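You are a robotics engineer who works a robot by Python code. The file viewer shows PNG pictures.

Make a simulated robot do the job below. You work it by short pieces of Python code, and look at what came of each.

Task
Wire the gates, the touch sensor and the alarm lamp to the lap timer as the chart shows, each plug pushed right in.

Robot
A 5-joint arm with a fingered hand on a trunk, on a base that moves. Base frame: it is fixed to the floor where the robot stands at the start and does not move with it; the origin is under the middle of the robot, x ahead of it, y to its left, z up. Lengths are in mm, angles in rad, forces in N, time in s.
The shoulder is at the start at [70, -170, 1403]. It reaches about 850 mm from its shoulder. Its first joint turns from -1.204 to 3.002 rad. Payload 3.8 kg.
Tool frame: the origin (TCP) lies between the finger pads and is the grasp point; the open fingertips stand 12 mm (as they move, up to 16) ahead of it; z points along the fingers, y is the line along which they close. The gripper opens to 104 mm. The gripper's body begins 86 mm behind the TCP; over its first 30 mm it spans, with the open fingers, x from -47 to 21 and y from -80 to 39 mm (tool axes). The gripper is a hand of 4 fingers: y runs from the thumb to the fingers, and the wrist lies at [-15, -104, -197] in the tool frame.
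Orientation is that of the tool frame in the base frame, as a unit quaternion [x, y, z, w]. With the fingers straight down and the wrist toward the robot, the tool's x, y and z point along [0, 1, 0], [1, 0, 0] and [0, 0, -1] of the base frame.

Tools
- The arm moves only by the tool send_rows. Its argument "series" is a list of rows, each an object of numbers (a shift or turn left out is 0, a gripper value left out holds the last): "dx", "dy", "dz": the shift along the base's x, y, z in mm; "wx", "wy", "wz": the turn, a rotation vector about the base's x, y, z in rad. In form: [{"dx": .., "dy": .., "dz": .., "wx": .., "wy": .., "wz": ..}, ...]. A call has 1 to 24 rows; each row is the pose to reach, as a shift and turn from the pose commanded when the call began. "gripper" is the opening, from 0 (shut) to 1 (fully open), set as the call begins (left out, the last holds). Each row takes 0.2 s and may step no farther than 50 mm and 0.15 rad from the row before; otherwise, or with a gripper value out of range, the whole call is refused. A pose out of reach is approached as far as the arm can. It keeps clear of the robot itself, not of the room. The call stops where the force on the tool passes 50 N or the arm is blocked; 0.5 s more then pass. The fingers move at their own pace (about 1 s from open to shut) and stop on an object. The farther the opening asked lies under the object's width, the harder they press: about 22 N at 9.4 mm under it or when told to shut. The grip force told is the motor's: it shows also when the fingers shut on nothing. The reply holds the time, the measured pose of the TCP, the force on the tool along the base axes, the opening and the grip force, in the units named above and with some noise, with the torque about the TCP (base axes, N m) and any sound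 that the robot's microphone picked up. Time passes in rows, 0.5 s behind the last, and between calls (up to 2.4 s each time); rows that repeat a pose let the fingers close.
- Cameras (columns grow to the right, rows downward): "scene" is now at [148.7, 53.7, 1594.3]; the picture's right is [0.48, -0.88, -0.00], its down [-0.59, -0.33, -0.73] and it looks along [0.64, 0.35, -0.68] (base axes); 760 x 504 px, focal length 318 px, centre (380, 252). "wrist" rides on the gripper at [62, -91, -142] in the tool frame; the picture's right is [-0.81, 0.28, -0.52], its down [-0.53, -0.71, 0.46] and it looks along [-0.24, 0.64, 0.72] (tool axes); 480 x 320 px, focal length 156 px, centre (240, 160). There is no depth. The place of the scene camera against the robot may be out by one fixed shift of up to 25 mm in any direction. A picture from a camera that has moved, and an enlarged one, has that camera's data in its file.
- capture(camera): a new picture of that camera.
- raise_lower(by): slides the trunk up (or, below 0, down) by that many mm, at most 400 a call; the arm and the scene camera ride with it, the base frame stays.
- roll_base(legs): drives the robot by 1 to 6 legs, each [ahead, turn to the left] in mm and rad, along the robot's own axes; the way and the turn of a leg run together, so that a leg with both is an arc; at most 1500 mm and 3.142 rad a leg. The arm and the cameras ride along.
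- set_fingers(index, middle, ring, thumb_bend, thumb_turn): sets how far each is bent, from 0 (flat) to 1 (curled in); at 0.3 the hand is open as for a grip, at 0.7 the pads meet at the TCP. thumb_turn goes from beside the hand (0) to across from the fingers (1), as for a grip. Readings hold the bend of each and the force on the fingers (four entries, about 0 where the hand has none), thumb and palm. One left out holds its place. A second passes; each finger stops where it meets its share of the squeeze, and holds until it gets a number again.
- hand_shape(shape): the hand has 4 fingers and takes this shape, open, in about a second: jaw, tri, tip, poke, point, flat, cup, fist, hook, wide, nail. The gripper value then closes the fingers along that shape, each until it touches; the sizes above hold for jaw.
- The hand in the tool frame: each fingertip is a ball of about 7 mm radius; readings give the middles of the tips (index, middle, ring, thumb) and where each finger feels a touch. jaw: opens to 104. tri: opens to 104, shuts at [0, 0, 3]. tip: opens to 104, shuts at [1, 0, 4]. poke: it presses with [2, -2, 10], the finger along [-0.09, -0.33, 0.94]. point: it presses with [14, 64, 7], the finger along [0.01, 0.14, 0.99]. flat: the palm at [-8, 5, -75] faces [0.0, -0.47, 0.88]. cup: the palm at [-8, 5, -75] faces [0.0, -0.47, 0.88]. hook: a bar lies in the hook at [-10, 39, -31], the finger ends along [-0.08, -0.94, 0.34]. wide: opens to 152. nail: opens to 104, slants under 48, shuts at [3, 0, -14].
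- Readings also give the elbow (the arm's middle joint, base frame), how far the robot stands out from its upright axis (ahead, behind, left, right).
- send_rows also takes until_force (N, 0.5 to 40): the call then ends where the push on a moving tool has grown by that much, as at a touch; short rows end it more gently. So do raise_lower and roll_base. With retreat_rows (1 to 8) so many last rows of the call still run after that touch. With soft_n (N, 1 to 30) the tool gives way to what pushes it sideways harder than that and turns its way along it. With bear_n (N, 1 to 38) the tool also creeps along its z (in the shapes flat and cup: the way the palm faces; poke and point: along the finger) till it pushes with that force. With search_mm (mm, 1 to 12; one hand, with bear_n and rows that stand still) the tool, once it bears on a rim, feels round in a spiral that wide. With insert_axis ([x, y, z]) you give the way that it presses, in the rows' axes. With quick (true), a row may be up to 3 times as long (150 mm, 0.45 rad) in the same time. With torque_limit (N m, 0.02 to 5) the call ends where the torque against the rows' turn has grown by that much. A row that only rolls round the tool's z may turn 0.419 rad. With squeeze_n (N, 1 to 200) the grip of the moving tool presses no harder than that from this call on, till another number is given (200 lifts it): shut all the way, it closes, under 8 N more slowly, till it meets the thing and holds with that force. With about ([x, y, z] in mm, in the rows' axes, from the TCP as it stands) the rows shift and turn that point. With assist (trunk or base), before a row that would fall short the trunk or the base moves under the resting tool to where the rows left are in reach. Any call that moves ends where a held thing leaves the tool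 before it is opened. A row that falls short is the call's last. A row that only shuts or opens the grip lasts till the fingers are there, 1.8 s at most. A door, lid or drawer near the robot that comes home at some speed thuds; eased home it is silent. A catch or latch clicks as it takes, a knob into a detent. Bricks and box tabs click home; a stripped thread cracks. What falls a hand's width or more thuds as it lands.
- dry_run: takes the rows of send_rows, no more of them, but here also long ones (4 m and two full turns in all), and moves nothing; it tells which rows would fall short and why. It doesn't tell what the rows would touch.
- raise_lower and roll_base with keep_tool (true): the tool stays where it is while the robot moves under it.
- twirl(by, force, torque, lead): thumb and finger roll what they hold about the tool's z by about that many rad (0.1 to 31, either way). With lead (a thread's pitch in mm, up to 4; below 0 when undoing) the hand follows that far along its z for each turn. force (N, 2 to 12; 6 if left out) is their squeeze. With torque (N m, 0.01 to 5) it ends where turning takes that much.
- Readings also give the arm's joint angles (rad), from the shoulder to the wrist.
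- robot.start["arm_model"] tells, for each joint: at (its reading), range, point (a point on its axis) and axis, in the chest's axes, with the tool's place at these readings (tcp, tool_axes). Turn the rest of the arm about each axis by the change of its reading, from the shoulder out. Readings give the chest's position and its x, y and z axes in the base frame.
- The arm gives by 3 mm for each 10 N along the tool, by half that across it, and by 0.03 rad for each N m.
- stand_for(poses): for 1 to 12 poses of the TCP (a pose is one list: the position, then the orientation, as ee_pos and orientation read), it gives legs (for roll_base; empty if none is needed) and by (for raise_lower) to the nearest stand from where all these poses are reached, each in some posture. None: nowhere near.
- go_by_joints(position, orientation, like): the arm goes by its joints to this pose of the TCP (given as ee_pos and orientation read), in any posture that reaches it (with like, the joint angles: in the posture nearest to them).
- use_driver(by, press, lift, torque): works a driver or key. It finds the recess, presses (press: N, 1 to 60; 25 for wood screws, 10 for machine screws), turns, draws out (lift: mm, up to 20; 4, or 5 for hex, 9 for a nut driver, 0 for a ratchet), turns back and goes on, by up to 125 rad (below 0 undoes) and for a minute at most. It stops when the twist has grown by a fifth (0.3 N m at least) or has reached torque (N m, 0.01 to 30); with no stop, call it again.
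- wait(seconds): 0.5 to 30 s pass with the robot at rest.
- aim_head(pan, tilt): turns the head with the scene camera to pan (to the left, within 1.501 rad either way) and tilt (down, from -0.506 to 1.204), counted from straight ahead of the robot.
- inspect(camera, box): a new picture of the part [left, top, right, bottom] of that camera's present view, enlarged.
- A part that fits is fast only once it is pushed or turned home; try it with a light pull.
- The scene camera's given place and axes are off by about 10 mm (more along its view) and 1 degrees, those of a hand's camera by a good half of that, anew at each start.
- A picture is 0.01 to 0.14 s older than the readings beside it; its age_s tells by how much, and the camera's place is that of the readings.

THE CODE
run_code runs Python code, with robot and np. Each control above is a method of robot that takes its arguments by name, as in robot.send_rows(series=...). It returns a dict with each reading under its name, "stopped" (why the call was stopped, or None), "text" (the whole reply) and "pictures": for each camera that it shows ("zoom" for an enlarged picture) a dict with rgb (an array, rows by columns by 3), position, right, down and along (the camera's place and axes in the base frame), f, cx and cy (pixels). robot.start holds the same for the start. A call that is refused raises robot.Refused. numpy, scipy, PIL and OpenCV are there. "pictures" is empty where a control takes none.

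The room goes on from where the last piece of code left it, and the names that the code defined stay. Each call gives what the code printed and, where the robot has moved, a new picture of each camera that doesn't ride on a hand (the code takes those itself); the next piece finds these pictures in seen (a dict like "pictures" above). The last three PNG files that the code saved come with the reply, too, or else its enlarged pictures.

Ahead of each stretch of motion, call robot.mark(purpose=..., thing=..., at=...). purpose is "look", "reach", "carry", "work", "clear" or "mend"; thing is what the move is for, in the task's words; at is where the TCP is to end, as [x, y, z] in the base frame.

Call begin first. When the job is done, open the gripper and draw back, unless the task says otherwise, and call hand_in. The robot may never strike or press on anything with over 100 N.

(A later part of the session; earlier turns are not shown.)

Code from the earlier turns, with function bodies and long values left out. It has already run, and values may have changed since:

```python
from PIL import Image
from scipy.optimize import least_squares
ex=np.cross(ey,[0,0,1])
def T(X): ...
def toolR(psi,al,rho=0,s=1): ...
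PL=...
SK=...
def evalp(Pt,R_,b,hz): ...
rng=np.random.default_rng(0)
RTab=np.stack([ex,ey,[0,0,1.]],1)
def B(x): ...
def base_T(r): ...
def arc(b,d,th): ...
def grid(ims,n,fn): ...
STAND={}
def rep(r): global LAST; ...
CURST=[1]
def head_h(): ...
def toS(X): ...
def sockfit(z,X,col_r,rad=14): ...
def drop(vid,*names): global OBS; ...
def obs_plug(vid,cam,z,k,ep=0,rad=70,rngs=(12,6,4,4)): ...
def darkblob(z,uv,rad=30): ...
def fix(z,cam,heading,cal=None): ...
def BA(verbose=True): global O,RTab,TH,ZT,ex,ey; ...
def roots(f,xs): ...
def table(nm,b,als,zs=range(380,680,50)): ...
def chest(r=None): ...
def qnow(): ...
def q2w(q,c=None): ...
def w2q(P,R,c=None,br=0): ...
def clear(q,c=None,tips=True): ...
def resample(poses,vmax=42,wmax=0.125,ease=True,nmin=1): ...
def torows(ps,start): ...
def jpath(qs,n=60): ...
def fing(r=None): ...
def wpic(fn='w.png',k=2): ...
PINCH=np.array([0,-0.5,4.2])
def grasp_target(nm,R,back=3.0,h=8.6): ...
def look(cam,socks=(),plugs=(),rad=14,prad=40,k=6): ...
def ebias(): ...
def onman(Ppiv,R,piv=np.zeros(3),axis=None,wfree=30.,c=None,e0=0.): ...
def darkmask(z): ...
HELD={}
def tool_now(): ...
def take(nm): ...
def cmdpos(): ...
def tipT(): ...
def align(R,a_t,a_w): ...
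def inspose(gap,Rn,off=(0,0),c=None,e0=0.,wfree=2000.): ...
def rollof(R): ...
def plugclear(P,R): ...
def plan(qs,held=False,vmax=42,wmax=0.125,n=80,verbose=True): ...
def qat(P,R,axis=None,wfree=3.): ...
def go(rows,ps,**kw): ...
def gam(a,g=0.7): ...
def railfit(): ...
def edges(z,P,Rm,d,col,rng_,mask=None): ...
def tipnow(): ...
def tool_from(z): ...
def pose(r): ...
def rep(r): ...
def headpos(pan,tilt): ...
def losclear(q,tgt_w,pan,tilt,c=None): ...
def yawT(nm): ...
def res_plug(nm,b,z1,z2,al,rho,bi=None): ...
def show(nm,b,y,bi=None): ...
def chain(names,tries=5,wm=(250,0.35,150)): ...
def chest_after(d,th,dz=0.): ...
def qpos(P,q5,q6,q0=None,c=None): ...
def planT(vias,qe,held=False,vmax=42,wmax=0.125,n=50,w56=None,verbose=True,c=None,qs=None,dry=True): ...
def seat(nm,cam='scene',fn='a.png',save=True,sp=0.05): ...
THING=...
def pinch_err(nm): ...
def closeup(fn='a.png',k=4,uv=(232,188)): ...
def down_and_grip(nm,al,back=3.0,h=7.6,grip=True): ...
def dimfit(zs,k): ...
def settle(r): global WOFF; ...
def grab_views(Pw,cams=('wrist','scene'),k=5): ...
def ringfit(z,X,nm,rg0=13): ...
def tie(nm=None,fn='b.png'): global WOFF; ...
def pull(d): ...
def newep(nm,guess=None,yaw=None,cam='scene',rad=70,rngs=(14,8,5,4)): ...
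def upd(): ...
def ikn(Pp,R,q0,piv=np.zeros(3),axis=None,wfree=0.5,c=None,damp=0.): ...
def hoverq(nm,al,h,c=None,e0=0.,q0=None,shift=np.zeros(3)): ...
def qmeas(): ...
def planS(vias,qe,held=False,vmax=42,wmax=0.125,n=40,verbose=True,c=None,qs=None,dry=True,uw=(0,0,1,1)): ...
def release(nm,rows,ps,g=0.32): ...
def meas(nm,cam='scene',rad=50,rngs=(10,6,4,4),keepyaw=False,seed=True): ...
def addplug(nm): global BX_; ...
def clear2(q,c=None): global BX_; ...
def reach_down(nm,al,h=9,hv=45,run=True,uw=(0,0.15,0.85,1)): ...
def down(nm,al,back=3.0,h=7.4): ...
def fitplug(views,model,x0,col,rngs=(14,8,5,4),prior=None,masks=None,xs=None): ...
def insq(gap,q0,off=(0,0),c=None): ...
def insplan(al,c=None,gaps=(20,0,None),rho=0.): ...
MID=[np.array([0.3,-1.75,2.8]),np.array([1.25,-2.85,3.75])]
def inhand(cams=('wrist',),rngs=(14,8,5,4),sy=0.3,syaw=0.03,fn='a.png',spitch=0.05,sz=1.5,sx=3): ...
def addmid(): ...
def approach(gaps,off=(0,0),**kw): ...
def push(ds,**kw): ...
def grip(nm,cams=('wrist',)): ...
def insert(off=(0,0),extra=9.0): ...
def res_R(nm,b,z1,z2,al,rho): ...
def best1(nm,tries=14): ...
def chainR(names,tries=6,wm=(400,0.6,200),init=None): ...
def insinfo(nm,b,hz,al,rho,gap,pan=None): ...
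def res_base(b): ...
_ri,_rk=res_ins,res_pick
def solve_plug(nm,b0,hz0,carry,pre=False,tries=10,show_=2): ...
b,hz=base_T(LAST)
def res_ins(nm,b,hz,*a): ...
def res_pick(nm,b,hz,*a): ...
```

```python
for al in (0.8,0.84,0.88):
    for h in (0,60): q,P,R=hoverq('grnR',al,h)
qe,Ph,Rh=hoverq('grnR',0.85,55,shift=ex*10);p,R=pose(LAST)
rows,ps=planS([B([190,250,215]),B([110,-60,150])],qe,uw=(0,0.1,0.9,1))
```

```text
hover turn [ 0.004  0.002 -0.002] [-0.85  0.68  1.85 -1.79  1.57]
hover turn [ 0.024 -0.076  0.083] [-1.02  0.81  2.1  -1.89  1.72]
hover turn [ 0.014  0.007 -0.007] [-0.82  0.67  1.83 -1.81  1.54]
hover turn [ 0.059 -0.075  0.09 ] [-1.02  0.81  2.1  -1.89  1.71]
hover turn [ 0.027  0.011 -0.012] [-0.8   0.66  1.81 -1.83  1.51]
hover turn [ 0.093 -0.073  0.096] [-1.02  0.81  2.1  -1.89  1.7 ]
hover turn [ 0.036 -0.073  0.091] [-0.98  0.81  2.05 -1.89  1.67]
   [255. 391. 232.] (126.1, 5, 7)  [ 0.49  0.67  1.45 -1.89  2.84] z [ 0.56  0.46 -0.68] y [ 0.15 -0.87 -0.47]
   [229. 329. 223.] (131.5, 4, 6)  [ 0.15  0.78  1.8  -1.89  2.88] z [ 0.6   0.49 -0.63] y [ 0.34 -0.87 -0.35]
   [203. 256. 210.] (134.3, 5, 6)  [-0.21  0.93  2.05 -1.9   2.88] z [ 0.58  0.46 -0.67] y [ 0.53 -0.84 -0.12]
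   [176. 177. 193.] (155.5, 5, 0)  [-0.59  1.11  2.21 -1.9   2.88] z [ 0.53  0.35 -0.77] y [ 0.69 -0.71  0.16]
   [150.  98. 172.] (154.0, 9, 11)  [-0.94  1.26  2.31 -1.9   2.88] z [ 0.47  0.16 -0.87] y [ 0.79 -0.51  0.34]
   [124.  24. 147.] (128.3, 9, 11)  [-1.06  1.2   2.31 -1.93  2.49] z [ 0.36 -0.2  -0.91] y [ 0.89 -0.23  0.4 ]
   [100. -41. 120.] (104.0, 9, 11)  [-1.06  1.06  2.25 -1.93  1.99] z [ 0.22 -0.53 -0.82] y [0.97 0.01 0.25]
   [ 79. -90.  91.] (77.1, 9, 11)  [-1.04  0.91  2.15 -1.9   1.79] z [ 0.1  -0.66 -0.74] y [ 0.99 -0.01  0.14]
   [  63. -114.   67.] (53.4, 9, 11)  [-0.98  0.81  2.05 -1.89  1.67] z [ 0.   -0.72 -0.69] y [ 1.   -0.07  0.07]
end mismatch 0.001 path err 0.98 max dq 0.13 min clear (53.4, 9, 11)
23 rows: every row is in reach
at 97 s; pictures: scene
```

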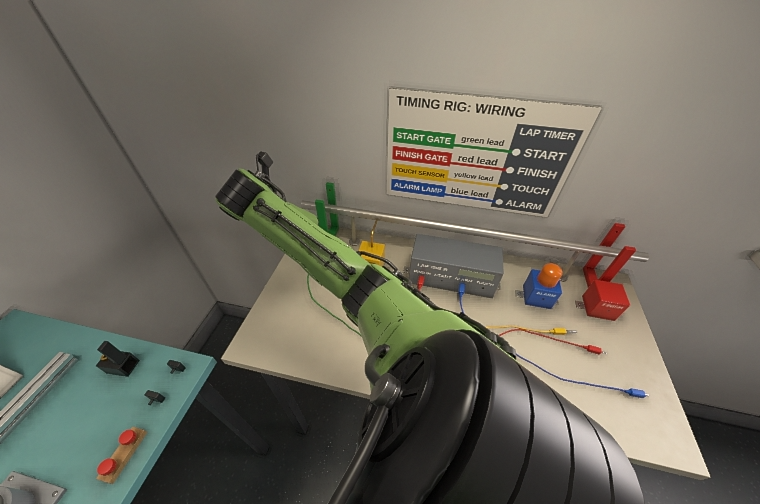

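```python
qe,Ph,Rh=hoverq('grnR',0.83,35,shift=ex*8)
qs=qmeas();via=0.5*(qs+qe)+np.array([-0.15,0.2,0.35,0.08,0])
rows,ps=plan([via,qe],vmax=45,wmax=0.13)
```

```text
hover turn [-0.019 -0.037  0.044] [-0.89  0.74  1.95 -1.89  1.58]
   [255. 391. 232.] (126.1, 5, 7)  [ 0.49  0.67  1.45 -1.89  2.84]
   [248. 355. 205.] (120.0, 4, 6)  [ 0.32  0.71  1.56 -1.87  2.71]
   [234. 318. 178.] (105.4, 4, 6)  [ 0.16  0.75  1.66 -1.86  2.58]
   [216. 279. 150.] (105.3, 5, 15)  [ 0.    0.78  1.75 -1.85  2.46]
   [196. 236. 123.] (93.6, 5, 15)  [-0.14  0.79  1.82 -1.85  2.33]
   [174. 188.  97.] (82.0, 9, 11)  [-0.29  0.81  1.88 -1.85  2.2 ]
   [151. 135.  75.] (59.3, 9, 11)  [-0.42  0.81  1.92 -1.85  2.07]
   [128.  77.  58.] (42.0, 9, 11)  [-0.55  0.8   1.95 -1.85  1.95]
   [105.  14.  47.] (31.5, 9, 11)  [-0.68  0.79  1.96 -1.86  1.82]
   [ 82. -53.  43.] (28.9, 9, 11)  [-0.8   0.77  1.96 -1.87  1.69]
   [  62. -114.   46.] (33.8, 9, 11)  [-0.89  0.74  1.95 -1.89  1.58]
20 rows: every row is in reach
at 97 s; pictures: scene
```

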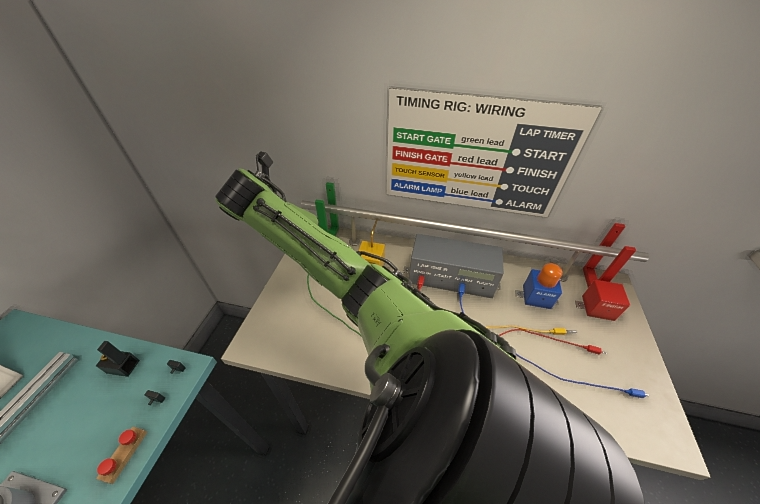

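```python
via=0.5*(qs+qe)+np.array([-0.2,0.3,0.48,0.08,0])
rows,ps=plan([via,qe],vmax=45,wmax=0.13,verbose=False);print([int(T(a[0])[2]) for a in ps])
robot.mark(purpose='reach',thing=THING['grnR'],at=(Ph-[0,0,35]).tolist())
r=go(rows,ps);fing();wpic()
Image.fromarray(meas('grnR','wrist',rad=100)).save('a.png');pinch_err('grnR')
```

```text
20 rows: every row is in reach
[228, 220, 210, 200, 188, 176, 163, 149, 135, 121, 108, 95, 83, 72, 62, 55, 49, 46, 46, 46]
t 102.1 stop None | T [  62.1 -112.9   47.4] F [ 0.5 -0.6 -0.2] w 32.1 gf 0.0 q [-0.894  0.744  1.955 -1.894  1.581] base [-394.431   -1.39     1.365] hz 542.8
    ["joints allow a turn about the tool's z of: [0.0, 0.0]"]
   err T [0.49 1.33 0.97] [0.003 0.001 0.002]
   tips [[0.4, 25.2, 3.8], [-8.9, -3.4, -47.0], [-24.6, -7.0, -56.2], [0.7, -24.8, 3.1]] bend [0.56, 0.93, 0.95, 0.58, 1.0] ff [0.1, 0.1, 0.1, 0.0, 0.0, 0.1]
grnR wrist T [  50.9 -112.1    6.6] moved [-1.7  8.4  0. ] yaw -1.836 fit 0.69 28 NOT USED
   pinch in plug frame [-5.64  8.18 37.95] pinch line [-0.046  0.998  0.039]
at 102 s; pictures: scene, w.png, a.png
```

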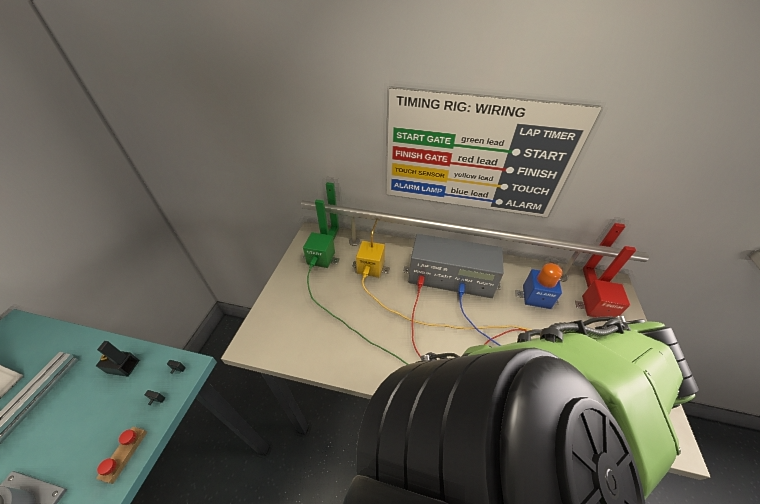

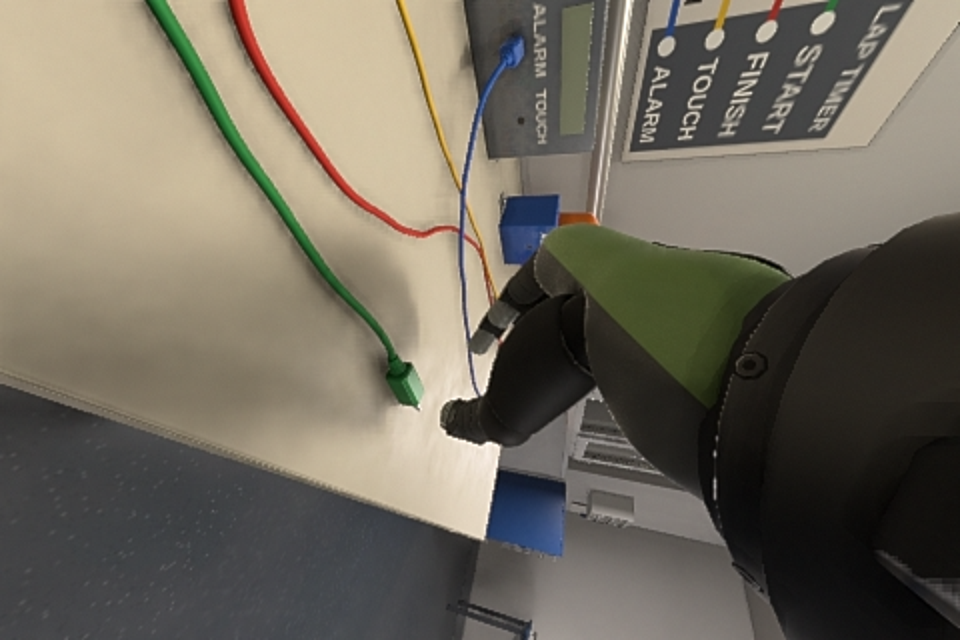

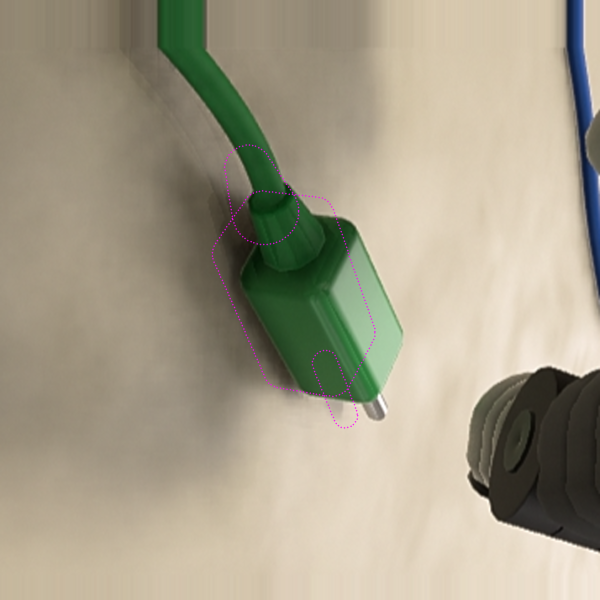

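```python
ims=look('wrist',['yelR'])+look('scene',['grnR','yelR','bluR','redR']);grid(ims,5,'b.png');BA(False)
Image.fromarray(meas('grnR','wrist',seed=False,rngs=(16,10,6,4,4))).save('a.png');pinch_err('grnR')
grid([seat(n,save=False,sp=0.1) for n in ('grnL','redL','bluL')],3,'c.png')
```

```text
w20 yelR off px [ 2.9 -0.4] [22.0, 25.0, 45.0, 93.0] 
s21 grnR off px [-0.2  0.1] [9.0, 5.0, 44.0, 86.0] 
s21 yelR off px [-0.3  0.1] [16.0, 9.0, 47.0, 89.0] 
s21 bluR off px [-0.4  0.2] [16.0, 9.0, 48.0, 115.0] 
s21 redR off px [-0.5  0.3] [12.0, 5.0, 49.0, 140.0] 
grnR wrist T [  52.7 -120.5    6.6] moved [0.  0.  0.4] yaw -1.72 fit 0.15 99 
   pinch in plug frame [-5.43  8.04 37.57] pinch line [-0.039  0.999  0.039]
grnL gap -3.43 y,z [0.02 0.  ] roll,pitch,yaw [ 0.432 -0.113 -0.051] 0.5 59
redL gap -0.21 y,z [-0.09 -0.  ] roll,pitch,yaw [ 0.092 -0.027 -0.004] 0.28 64
bluL gap 0.46 y,z [-0.09  0.  ] roll,pitch,yaw [-0.025 -0.034 -0.018] 0.37 66
at 102 s; pictures: b.png, a.png, c.png
```

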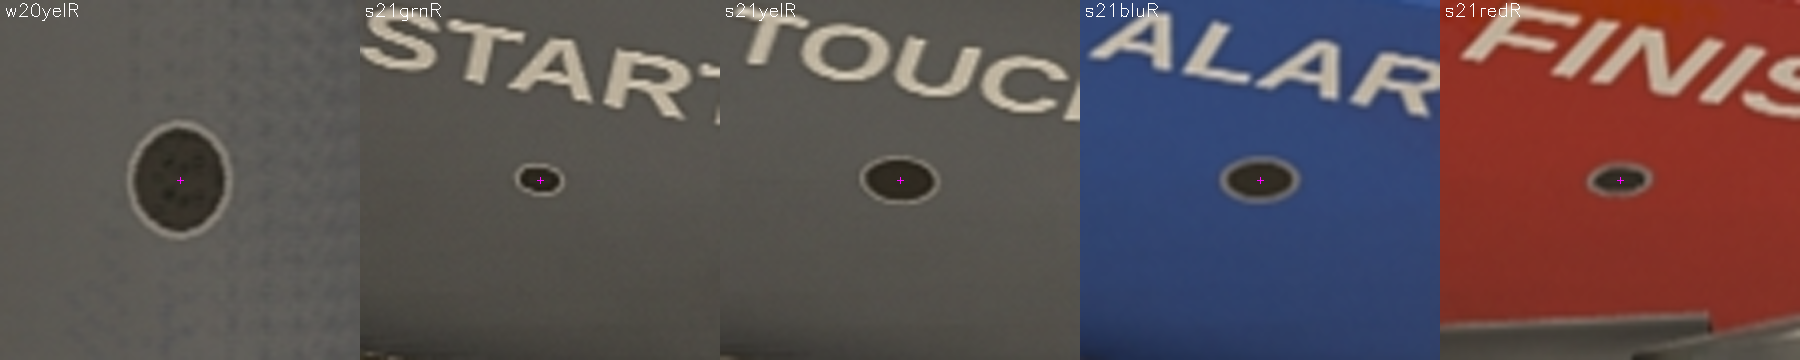

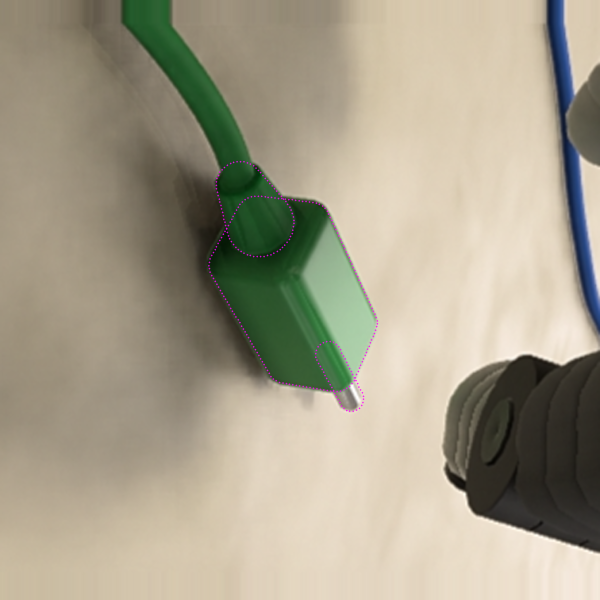

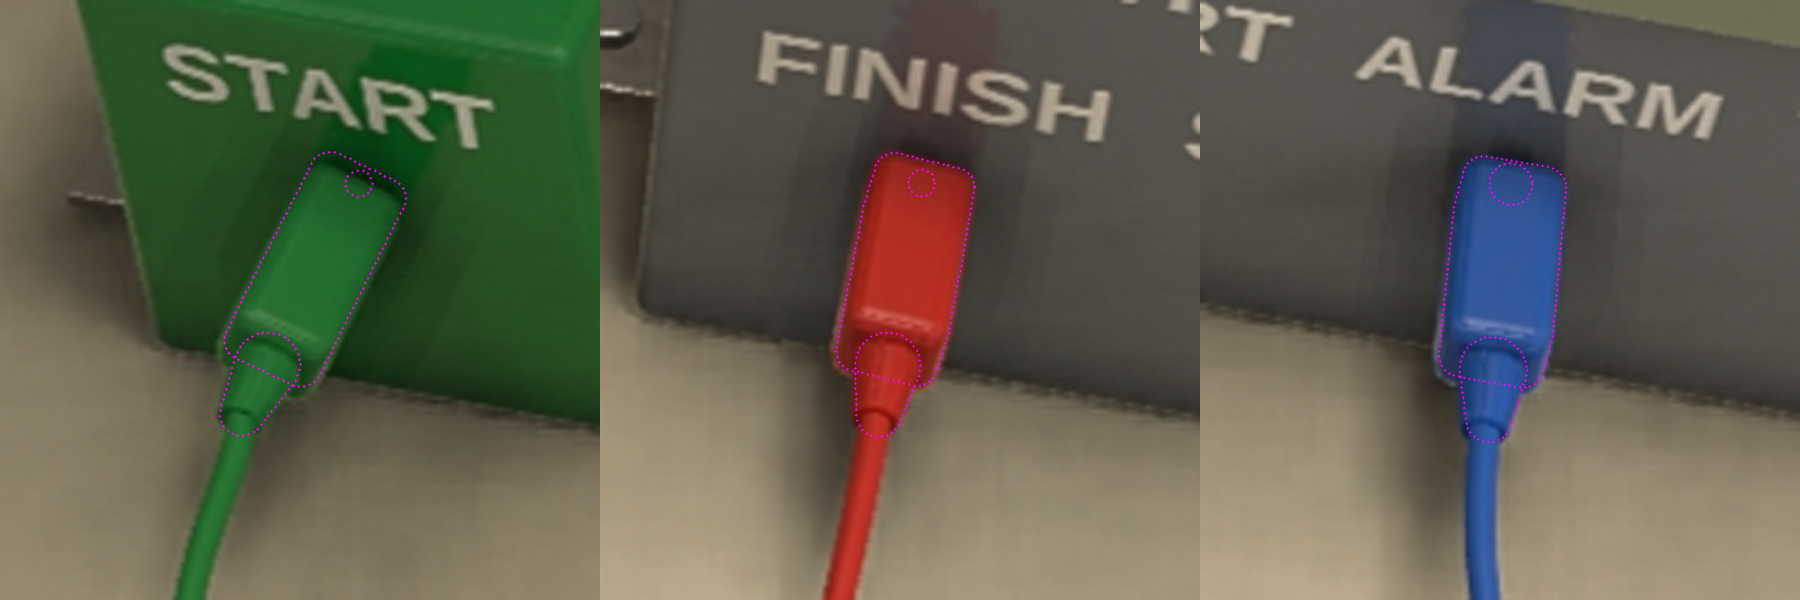

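```python
def down(nm,al,back=3.0,h=7.4):
    p,R=pose(LAST);Rg=RTab@toolR(yawT(nm),al,0,PL[nm][2]);Pt=grasp_target(nm,Rg,back,h)+Rg@PINCH;d=(p+R@PINCH)[2]-Pt[2];q=qmeas();st=q2w(q);ps=[]
    us=([d*0.75] if d>28 else [])+([14] if d>20 else [])+([6.5] if d>8 else [])+[3.5,1.7,0];lat=(p+R@PINCH)-Pt;lat[2]=0
    for u in us: q=ikn(Pt+[0,0,u]+lat*max(0,(u-14)/max(d-14,1)),Rg,q,PINCH,Rg[:,1]);ps.append(q2w(q))
    r=go(torows(ps,st),ps,until_force=2.2);fing();pinch_err(nm)
down('grnR',0.84,back=4.5)
closeup()
```

```text
t 104.2 stop None | T [  54.3 -111.5   10.6] F [-0.  -0.1  0. ] w 32.1 gf 0.1 q [-0.817  0.668  1.834 -1.813  1.531] base [-394.292   -1.34     1.364] hz 542.4
    ["joints allow a turn about the tool's z of: [0.0, 0.0]"]
   err T [-0.07  1.46  0.38] [-0.004  0.006 -0.001]
   tips [[0.4, 25.2, 3.8], [-8.9, -3.4, -47.0], [-24.6, -7.0, -56.2], [0.7, -24.8, 3.1]] bend [0.56, 0.93, 0.95, 0.58, 1.0] ff [0.1, 0.0, 0.1, 0.0, 0.0, 0.0]
   pinch in plug frame [-5.92 -0.3   1.2 ] pinch line [ 0.01   1.    -0.018]
at 104 s; pictures: scene, a.png
```

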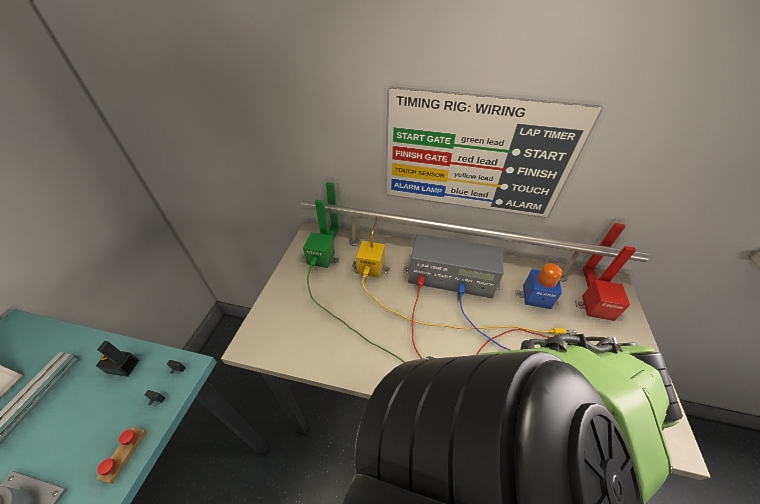

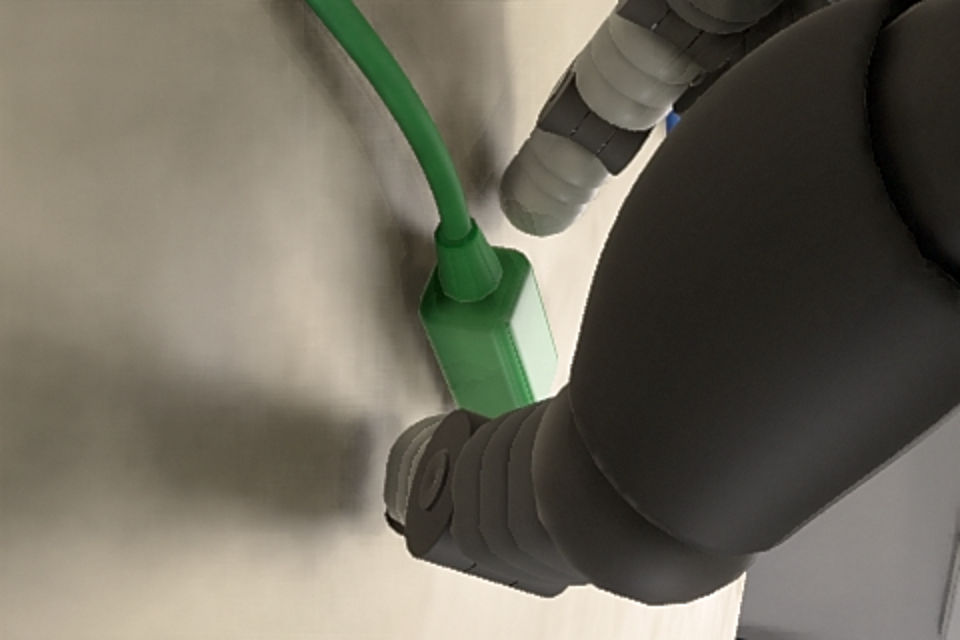

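```python
Image.fromarray(meas('grnR','wrist',seed=False,rngs=(8,5,4),keepyaw=True)).save('b.png');pinch_err('grnR')
def grip(nm,cams=('wrist',),dz=0.):
    r=rep(robot.send_rows(series=[{'dz':dz}]*4,gripper=0.0));fing();pinch_err(nm);take(nm);MID.clear();addmid()
    inhand(cams,sy=0.4,syaw=0.04,spitch=0.02,sz=0.8,sx=1.0)
grip('grnR')
```

```text
grnR wrist T [  52.6 -118.4    6.6] moved [-0.2  2.1  0. ] yaw -1.698 fit 0.2 42 NOT USED
   pinch in plug frame [-5.92 -0.3   1.2 ] pinch line [ 0.01   1.    -0.018]
t 106.1 stop None | T [  54.4 -111.4   10.6] F [ 0.3  0.7 -0.2] w 7.7 gf 12.9 q [-0.817  0.668  1.831 -1.813  1.531] base [-394.731   -3.111    1.364] hz 542.1
    ['mean force: [0.61, -0.26, 1.87]', 'touch: [[1.0, 5.0, 4.0], -, -, [-1.0, -9.0, 2.9]]', "joints allow a turn about the tool's z of: [0.0, 0.0]"]
   tips [[1.2, 8.9, 4.3], [-9.1, -2.9, -55.4], [-24.5, -6.0, -63.0], [-2.0, -14.7, 3.1]] bend [0.67, 0.98, 1.0, 0.65, 1.0] ff [13.7, 0.0, 0.0, 0.0, 13.7, 0.0]
   pinch in plug frame [-5.98 -0.23  1.14] pinch line [ 0.011  1.    -0.017]
inhand dx [-1.72 -2.14  0.69] [-0.049 -0.008  0.004] [0. 0. 0.] fit 0.74 23 | pinch in plug [-18.9  -0.5   1.1] tip T [  46.7  -146.76    7.54] axis T [-0.144 -0.989  0.008]
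at 106 s; pictures: scene, b.png, a.png
```

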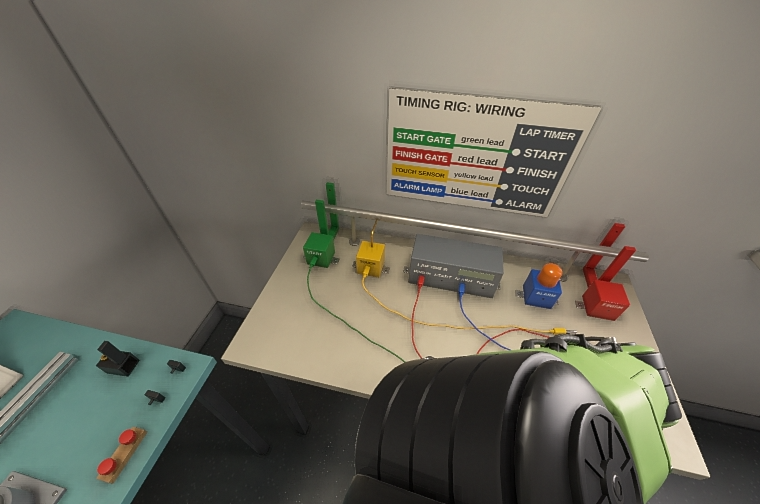

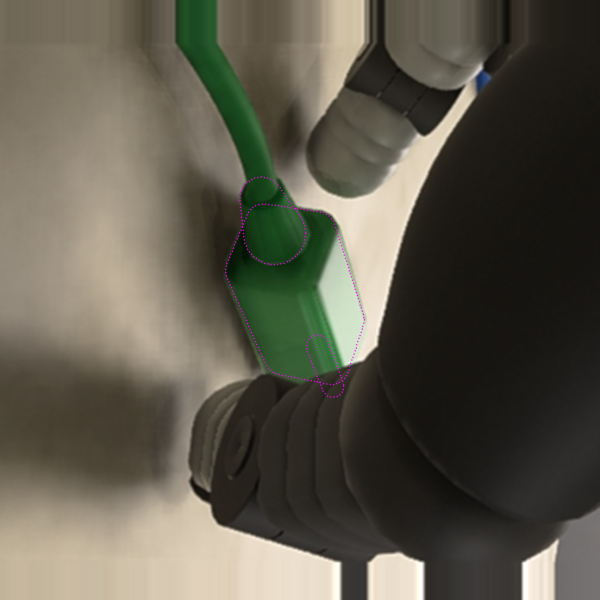

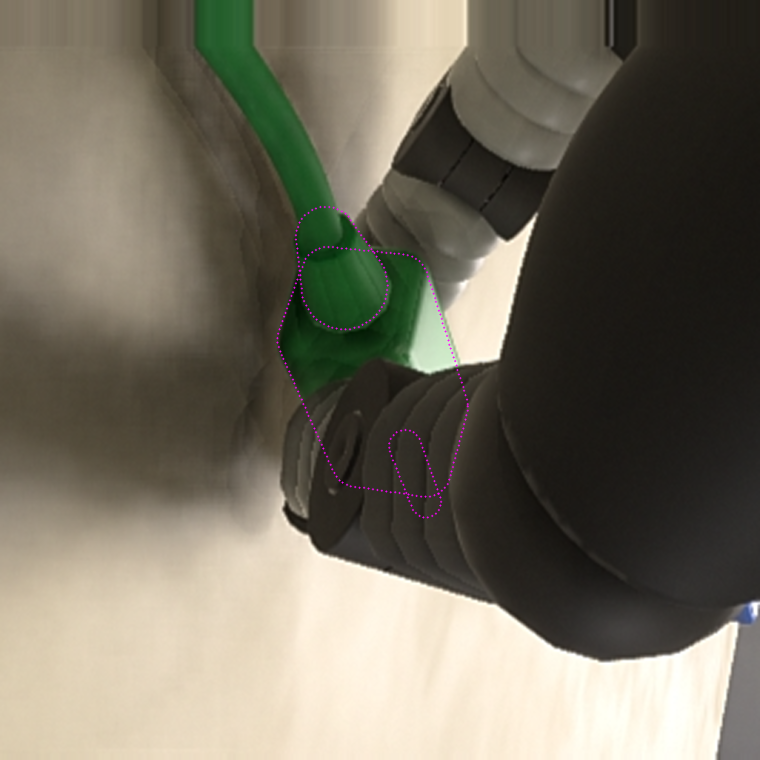

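```python
b,hz=base_T(LAST);al=0.83
for d,th in [(0,0),(0,-0.2),(0,-0.35),(60,-0.25),(60,-0.4),(123,-0.49),(100,-0.35),(-60,-0.3),(-120,-0.2),(-200,-0.2)]:
  for pan in (-1.148,-0.75):
    bi=arc(b,d,th);best=None
    for z0,r0 in ((520,-.2),(620,-.3),(600,0.1)):
        s=least_squares(lambda x:res_ins('grnR',bi,x[0],al,x[1],x[2],pan),[z0,r0,r0],x_scale=[100,.2,.2],max_nfev=40)
        if best is None or s.cost<best.cost: best=s
    x=best.x;I=insinfo('grnR',bi,x[0],al,x[1],8,pan)
    if I: print((d,th),pan,bi.round(2),round(best.cost,1),x.round(2),I[0].round(2),(I[2]*1000).round(1),I[3][[0,1,2,3,6,7,11,12]].round())
```

```text
(0, 0) -1.148 [-394.73   -3.11    1.36] 34.2 [667.27  -0.59  -0.48] [-0.46  0.76  1.04 -0.35 -0.28] [-1.6 -0.6 -0.3] [-16.  21.   5.  13.  22.  20.  -2. -11.]
(0, 0) -0.75 [-394.73   -3.11    1.36] 29.4 [667.06  -0.59  -0.48] [-0.47  0.76  1.04 -0.35 -0.27] [-1.6 -0.6 -0.3] [-18.  20.   1.  10.  20.  18.  10.  -8.]
(0, -0.2) -1.148 [-394.73   -3.11    1.16] 6.8 [647.27  -0.27  -0.09] [-0.38  0.75  1.1  -0.1  -0.28] [-2.  -0.8  0.6] [-0. 28.  1. 14. 16.  9. 13. 30.]
(0, -0.2) -0.75 [-394.73   -3.11    1.16] 5.6 [646.46  -0.27  -0.09] [-0.38  0.75  1.11 -0.11 -0.28] [-2.  -0.8  0.6] [ 4. 28. -1. 13. 14.  7. 33. 38.]
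(0, -0.35) -1.148 [-394.73   -3.11    1.01] 8.5 [546.23  -0.09   0.02] [-0.5   0.95  1.49 -0.18 -0.06] [-2.3 -2.   1.4] [10. 23. -8.  7. 10.  3. 34. 50.]
(0, -0.35) -0.75 [-394.73   -3.11    1.01] 9.9 [553.05  -0.08   0.05] [-0.48  0.92  1.46 -0.15 -0.08] [-2.2 -1.8  1.3] [19. 24. -9.  7.  9. -0. 56. 63.]
(60, -0.25) -1.148 [-375.24   53.47    1.11] 8.0 [653.56  -0.38  -0.19] [-0.45  0.75  1.17 -0.17 -0.36] [-1.9 -0.7  0.5] [-2. 30.  4. 17. 17. 11.  8. 25.]
(60, -0.25) -0.75 [-375.24   53.47    1.11] 5.0 [652.9   -0.38  -0.19] [-0.46  0.75  1.17 -0.18 -0.36] [-1.9 -0.7  0.5] [ 3. 31.  3. 17. 16.  9. 28. 33.]
(60, -0.4) -1.148 [-371.16   51.63    0.96] 5.9 [570.06  -0.17  -0.04] [-0.55  0.91  1.49 -0.17 -0.16] [-2.2 -1.7  1.4] [12. 28. -4. 11. 12.  3. 27. 51.]
(60, -0.4) -0.75 [-371.16   51.63    0.96] 6.7 [546.97  -0.23  -0.13] [-0.6   1.    1.6  -0.29 -0.1 ] [-2.3 -2.2  1.6] [11. 26. -5. 10. 11.  3. 50. 50.]
(123, -0.49) -1.148 [-341.58  106.45    0.87] 4.7 [559.05  -0.26  -0.13] [-0.64  0.97  1.62 -0.26 -0.2 ] [-2.3 -2.   1.8] [11. 30. -1. 14. 13.  5. 25. 49.]
(123, -0.49) -0.75 [-341.58  106.45    0.87] 5.0 [544.8   -0.31  -0.2 ] [-0.67  1.03  1.69 -0.34 -0.16] [-2.4 -2.3  1.9] [13. 30. -1. 14. 13.  4. 48. 51.]
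(100, -0.35) -1.148 [-357.67   89.22    1.01] 4.9 [628.39  -0.35  -0.17] [-0.53  0.8   1.33 -0.18 -0.34] [-1.9 -0.9  0.9] [ 5. 32.  4. 18. 16.  9. 12. 37.]
(100, -0.35) -0.75 [-357.67   89.22    1.01] 3.6 [619.98  -0.37  -0.21] [-0.56  0.83  1.37 -0.23 -0.32] [-1.9 -1.   0.8] [ 8. 32.  3. 17. 15.  7. 33. 42.]
(-60, -0.3) -1.148 [-415.6   -59.12    1.06] 11.7 [521.37  -0.01   0.1 ] [-0.43  0.97  1.48 -0.18  0.03] [-2.3 -2.2  1.2] [  9.  19. -12.   3.   8.   3.  42.  49.]
(-60, -0.3) -0.75 [-415.6   -59.12    1.06] 13.0 [529.74   0.01   0.12] [-0.41  0.94  1.44 -0.15  0.01] [-2.3 -2.   1.2] [ 18.  20. -12.   3.   7.  -0.  63.  62.]
(-120, -0.2) -1.148 [-430.9  -117.32    1.16] 10.2 [562.99   0.05   0.18] [-0.28  0.83  1.22 -0.06 -0.06] [-2.1 -1.4  0.7] [ 10.  21. -10.   5.   9.   3.  38.  50.]
(-120, -0.2) -0.75 [-430.9  -117.32    1.16] 12.3 [575.82   0.07   0.22] [-0.25  0.8   1.15  0.01 -0.09] [-2.2 -1.3  0.8] [ 19.  22. -11.   4.   7.  -0.  59.  63.]
(-200, -0.2) -1.148 [-455.01 -193.46    1.16] 14.7 [493.25   0.27   0.39] [-0.15  0.86  1.24 -0.02  0.07] [-2.3 -1.8  0.6] [ 18.  16. -12.  -2.   5.   0.  56.  62.]
(-200, -0.2) -0.75 [-455.01 -193.46    1.16] 14.4 [446.13   0.23   0.32] [-0.24  1.01  1.43 -0.17  0.2 ] [-2.4 -2.6  0.6] [17. 10. -7. -8.  3.  2. 83. 62.]
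at 106 s; pictures: none, as the robot has not moved
```

```python
for d,th in [(135,-0.31),(140,-0.35),(145,-0.4),(120,-0.3)]:
  bi=arc(b,d,th);print('plug goes to',T(q2w(qnow(),chest_after(d,th))[0]).round())
  for pan in (-1.148,-0.75):
    best=None
    for z0,r0 in ((520,-.2),(620,-.3)):
        s=least_squares(lambda x:res_ins('grnR',bi,x[0],al,x[1],x[2],pan),[z0,r0,r0],x_scale=[100,.2,.2],max_nfev=40)
        if best is None or s.cost<best.cost: best=s
    x=best.x;I=insinfo('grnR',bi,x[0],al,x[1],8,pan)
    if I: print((d,th),pan,bi.round(2),round(best.cost,1),x.round(2),I[0].round(2),(I[2]*1000).round(1),I[3][[0,1,2,3,6,7,11,12]].round())
```

```text
plug goes to [  45. -119.   10.]
(135, -0.31) -1.148 [-347.16  122.65    1.05] 14.4 [649.95  -0.59  -0.39] [-0.54  0.76  1.3  -0.37 -0.49] [-1.8 -0.5  0.1] [-6. 30. 10. 20. 21. 17.  2. 11.]
(135, -0.31) -0.75 [-347.16  122.65    1.05] 7.5 [649.91  -0.6   -0.39] [-0.54  0.76  1.3  -0.38 -0.49] [-1.8 -0.5  0.1] [-4. 32. 10. 21. 20. 15. 21. 17.]
plug goes to [  40. -131.   10.]
(140, -0.35) -1.148 [-342.85  126.15    1.01] 9.4 [641.31  -0.52  -0.33] [-0.56  0.78  1.34 -0.32 -0.45] [-1.8 -0.6  0.4] [-2. 32.  9. 21. 20. 14.  5. 20.]
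(140, -0.35) -0.75 [-342.85  126.15    1.01] 4.8 [646.21  -0.51  -0.3 ] [-0.55  0.77  1.32 -0.29 -0.46] [-1.8 -0.6  0.4] [ 3. 35.  9. 21. 19. 12. 24. 29.]
plug goes to [  31. -147.   10.]
(145, -0.4) -1.148 [-337.76  129.18    0.96] 5.6 [627.82  -0.43  -0.24] [-0.58  0.81  1.39 -0.25 -0.4 ] [-1.9 -0.8  0.8] [ 4. 34.  7. 20. 18. 11.  9. 33.]
(145, -0.4) -0.75 [-337.76  129.18    0.96] 3.2 [623.84  -0.44  -0.27] [-0.59  0.82  1.42 -0.28 -0.4 ] [-1.9 -0.9  0.8] [ 8. 35.  7. 20. 17.  9. 30. 40.]
plug goes to [  42. -129.   10.]
(120, -0.3) -1.148 [-352.99  108.92    1.06] 11.8 [655.75  -0.53  -0.32] [-0.52  0.75  1.25 -0.3  -0.46] [-1.8 -0.5  0.3] [-4. 31.  9. 20. 20. 15.  3. 16.]
(120, -0.3) -0.75 [-352.99  108.92    1.06] 6.2 [654.81  -0.54  -0.33] [-0.52  0.75  1.25 -0.3  -0.46] [-1.8 -0.5  0.2] [-1. 33.  8. 20. 19. 13. 22. 23.]
at 106 s; pictures: none, as the robot has not moved
```

```python
LEG=(135,-0.335);bi=arc(b,*LEG)
s=least_squares(lambda x:res_ins('grnR',bi,x[0],al,x[1],x[2],-0.8),[640,-.5,-.3],x_scale=[100,.2,.2]);print(s.cost,s.x,bi)
DZ=float(np.clip(s.x[0],600,650)-hz);c2=chest_after(*LEG,DZ)
qs_=insplan(0.83,c2,gaps=(18,0,-14.2,-22),rho=-0.5)
robot.mark(purpose='carry',thing='green lead, right plug to the timer START socket',at=q2w(qs_,c2)[0].tolist())
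r=rep(robot.raise_lower(by=DZ));fing()
r=rep(robot.roll_base(legs=[list(LEG)]));fing();CURST[0]=5;STAND[5]=STAND[4].copy();addmid()
wpic()
```

```text
5.3976302634304 [649.202  -0.526  -0.314] [-345.62   121.962    1.029]
18 [267.   32.2  41.2] roll -0.672 [-0.49  0.71  1.35 -0.51 -0.59] (16.5, 7, 13)
0 [284.9  32.4  40.3] roll -0.831 [-0.38  0.67  1.27 -0.66 -0.77] (5.2, 7, 13)
-14.2 [299.1  32.4  40. ] roll -0.895 [-0.31  0.66  1.21 -0.69 -0.85] (-5.0, 6, 13)
-22 [306.9  32.4  39.9] roll -0.92 [-0.27  0.66  1.17 -0.7  -0.89] (-8.7, 6, 13)
t 107.9 stop None | T [  54.6 -111.2  116.2] F [ 0.4  0.5 -0.6] w 8.4 gf 9.1 q [-0.817  0.668  1.836 -1.817  1.531] base [-394.677   -2.481    1.364] hz 648.4
    ['touch: [[-1.0, 4.9, 3.7], -, -, [-1.5, -9.4, 3.5]]']
   tips [[1.2, 8.9, 4.3], [-9.1, -1.3, -58.6], [-24.6, -4.4, -65.7], [-2.1, -14.4, 3.7]] bend [0.67, 1.0, 1.0, 0.65, 1.0] ff [10.2, 0.0, 0.1, 0.0, 10.2, 0.0]
t 109.5 stop None | T [  40.1 -130.8  116.8] F [-0.6 -0.5  0.4] w 8.3 gf 10.3 q [-0.819  0.668  1.838 -1.819  1.532] base [-346.845  122.063    1.025] hz 648.1
    ['touch: [[-0.4, 5.3, 3.6], -, -, [-2.1, -9.4, 3.5]]']
   tips [[1.2, 8.9, 4.3], [-9.1, -1.3, -58.6], [-24.6, -4.4, -65.7], [-4.4, -14.6, 2.9]] bend [0.68, 1.0, 1.0, 0.65, 1.0] ff [9.5, 0.0, 0.1, 0.1, 9.5, 0.1]
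at 110 s; pictures: scene, w.png
```

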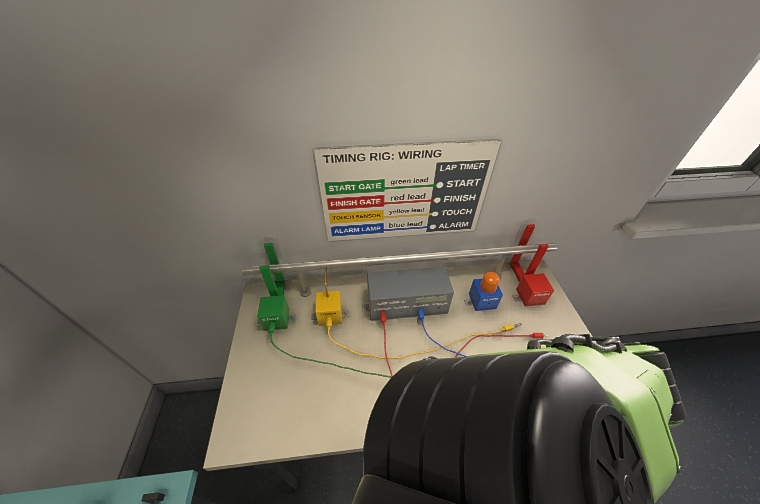

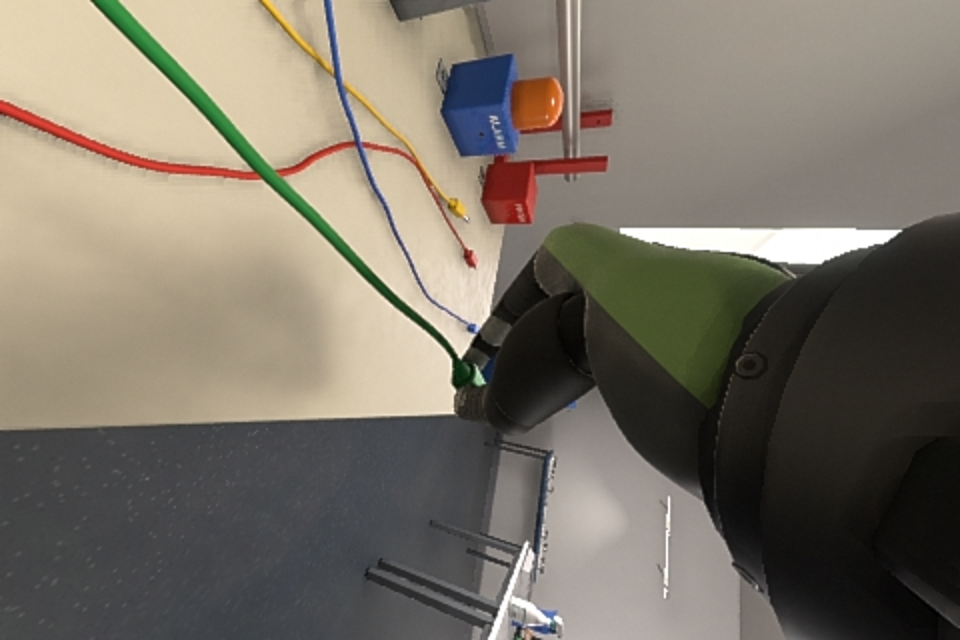

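```python
import inspect as _i
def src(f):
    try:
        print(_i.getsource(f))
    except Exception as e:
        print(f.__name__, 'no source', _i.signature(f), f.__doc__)
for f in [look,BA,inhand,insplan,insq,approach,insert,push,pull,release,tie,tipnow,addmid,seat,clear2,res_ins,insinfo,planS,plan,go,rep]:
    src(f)
print(HELD)
```

```text
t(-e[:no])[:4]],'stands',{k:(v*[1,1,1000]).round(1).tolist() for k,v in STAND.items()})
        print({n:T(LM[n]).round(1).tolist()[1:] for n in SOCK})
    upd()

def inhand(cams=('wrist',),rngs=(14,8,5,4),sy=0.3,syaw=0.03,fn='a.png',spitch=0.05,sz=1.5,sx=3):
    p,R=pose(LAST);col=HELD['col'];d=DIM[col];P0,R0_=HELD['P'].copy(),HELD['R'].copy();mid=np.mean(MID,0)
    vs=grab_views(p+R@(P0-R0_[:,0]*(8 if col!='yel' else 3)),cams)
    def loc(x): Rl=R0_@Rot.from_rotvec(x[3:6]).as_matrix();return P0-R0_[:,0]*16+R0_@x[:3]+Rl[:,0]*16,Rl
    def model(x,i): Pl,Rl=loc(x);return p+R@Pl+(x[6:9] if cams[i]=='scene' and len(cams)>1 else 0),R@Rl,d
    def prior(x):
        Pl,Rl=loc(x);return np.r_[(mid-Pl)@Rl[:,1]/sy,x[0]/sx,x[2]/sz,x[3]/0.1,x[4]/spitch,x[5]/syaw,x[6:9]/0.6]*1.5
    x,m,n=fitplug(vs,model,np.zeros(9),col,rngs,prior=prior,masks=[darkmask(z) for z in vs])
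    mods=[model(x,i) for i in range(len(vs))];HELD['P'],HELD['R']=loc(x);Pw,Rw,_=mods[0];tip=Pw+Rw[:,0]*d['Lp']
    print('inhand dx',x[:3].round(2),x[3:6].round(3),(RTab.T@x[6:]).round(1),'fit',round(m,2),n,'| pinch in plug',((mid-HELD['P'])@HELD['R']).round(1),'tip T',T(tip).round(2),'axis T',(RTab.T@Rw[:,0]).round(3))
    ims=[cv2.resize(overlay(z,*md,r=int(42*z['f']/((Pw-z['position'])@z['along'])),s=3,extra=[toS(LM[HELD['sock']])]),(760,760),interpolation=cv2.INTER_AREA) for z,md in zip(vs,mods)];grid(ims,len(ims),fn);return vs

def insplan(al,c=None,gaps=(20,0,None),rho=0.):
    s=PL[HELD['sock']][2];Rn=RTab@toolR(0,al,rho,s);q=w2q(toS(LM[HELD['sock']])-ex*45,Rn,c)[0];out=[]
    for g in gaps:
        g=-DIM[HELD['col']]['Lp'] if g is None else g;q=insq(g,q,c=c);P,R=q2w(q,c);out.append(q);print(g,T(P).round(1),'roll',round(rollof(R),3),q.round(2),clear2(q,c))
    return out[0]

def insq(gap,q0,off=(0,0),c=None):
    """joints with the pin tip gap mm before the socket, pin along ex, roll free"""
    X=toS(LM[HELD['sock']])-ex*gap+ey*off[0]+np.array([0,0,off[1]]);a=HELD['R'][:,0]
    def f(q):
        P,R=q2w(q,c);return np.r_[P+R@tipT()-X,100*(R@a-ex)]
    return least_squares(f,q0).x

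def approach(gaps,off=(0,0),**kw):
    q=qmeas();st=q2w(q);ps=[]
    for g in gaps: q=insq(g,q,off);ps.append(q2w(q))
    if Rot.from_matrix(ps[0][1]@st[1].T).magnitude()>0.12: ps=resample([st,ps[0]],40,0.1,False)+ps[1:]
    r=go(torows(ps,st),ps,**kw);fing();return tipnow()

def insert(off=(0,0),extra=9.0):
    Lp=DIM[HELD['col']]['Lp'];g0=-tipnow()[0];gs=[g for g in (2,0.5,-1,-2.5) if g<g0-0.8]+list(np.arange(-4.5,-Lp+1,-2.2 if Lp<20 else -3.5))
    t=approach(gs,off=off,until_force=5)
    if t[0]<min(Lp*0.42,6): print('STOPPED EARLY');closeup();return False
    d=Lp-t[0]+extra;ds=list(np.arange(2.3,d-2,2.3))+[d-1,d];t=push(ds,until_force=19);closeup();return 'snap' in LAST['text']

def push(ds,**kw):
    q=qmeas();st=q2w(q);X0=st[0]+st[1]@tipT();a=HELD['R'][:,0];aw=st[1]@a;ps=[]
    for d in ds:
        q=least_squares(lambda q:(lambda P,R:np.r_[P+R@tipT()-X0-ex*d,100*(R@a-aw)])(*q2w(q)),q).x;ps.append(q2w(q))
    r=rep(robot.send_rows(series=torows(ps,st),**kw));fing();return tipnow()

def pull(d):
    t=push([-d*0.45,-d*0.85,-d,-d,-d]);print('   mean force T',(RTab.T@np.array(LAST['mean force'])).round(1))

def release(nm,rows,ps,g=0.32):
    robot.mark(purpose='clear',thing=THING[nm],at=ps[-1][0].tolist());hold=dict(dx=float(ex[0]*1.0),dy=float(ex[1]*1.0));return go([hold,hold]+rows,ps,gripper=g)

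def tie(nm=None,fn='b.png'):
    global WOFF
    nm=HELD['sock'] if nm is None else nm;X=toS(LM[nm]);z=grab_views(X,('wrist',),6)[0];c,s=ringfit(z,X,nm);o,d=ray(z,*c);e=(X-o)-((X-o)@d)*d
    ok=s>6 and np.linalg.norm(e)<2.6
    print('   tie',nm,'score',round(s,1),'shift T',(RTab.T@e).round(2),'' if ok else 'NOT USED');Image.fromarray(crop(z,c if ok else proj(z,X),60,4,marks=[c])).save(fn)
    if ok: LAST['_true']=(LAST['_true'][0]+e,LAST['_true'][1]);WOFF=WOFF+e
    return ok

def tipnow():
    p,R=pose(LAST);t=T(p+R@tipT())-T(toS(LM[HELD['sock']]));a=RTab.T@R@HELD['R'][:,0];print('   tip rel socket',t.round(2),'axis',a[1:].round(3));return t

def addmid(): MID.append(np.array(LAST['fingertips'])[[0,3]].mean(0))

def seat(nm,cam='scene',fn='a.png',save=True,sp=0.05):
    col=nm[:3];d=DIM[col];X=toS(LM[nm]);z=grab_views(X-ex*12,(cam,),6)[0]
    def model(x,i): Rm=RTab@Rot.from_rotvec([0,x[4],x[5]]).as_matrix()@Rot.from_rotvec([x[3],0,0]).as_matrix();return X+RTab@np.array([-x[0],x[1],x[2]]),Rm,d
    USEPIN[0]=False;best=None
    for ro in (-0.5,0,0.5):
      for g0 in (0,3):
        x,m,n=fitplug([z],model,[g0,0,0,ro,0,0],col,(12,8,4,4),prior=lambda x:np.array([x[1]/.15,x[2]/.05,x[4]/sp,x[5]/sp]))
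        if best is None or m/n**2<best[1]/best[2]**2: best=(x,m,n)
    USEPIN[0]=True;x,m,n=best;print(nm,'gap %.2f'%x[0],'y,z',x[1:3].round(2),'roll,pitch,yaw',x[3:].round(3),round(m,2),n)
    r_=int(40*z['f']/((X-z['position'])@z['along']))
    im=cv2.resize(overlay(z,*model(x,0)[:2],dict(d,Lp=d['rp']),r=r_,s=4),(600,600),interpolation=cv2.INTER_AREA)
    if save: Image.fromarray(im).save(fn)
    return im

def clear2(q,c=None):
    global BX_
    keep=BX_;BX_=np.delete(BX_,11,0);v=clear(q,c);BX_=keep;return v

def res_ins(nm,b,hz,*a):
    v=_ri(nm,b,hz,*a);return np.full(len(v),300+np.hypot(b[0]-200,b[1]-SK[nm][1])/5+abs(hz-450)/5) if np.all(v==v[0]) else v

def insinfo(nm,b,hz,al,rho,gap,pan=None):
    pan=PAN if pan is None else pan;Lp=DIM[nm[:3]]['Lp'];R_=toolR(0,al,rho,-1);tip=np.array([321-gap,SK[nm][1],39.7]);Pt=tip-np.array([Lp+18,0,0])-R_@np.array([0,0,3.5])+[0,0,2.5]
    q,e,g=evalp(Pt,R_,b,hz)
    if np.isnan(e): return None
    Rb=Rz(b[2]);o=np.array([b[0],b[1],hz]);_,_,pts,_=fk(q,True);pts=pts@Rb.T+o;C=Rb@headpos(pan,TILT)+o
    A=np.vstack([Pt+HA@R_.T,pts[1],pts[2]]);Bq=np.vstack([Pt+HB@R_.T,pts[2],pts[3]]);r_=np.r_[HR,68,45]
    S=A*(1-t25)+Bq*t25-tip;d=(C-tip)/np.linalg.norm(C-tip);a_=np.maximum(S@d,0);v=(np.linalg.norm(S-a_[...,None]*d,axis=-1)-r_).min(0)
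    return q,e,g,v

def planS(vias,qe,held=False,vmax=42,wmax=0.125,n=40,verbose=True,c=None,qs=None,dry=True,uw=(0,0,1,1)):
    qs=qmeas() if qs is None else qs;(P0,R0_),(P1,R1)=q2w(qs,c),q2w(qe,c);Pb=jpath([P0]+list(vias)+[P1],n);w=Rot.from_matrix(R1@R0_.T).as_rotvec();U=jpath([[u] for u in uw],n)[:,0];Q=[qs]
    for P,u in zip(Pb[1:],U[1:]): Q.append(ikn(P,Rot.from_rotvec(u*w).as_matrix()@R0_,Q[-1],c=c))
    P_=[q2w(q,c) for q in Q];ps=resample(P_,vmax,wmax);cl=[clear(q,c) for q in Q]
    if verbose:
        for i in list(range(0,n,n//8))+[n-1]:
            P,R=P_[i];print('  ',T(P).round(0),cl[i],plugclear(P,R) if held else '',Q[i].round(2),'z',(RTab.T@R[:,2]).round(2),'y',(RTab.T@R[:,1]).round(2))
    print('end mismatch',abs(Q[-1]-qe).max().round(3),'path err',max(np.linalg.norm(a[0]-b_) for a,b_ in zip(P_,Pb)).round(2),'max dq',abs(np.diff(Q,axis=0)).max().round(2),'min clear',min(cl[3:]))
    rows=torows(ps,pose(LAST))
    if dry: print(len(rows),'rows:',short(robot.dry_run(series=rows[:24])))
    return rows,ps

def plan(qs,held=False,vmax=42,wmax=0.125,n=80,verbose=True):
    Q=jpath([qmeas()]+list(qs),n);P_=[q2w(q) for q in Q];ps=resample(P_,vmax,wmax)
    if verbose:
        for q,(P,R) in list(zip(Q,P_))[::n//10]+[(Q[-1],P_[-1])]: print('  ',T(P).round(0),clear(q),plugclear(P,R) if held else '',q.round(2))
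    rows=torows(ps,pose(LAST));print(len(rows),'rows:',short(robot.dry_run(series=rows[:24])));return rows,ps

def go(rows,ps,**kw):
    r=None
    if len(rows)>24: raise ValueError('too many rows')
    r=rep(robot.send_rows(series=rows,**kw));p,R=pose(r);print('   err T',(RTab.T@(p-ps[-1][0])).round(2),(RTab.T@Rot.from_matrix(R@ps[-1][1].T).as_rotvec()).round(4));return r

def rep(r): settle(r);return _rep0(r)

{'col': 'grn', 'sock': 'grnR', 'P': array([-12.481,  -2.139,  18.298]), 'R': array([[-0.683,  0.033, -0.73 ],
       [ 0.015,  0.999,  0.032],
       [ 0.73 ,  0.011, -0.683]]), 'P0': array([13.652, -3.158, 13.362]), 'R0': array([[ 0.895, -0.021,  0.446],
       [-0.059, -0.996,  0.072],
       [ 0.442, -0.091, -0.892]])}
at 110 s; pictures: none, as the robot has not moved
```

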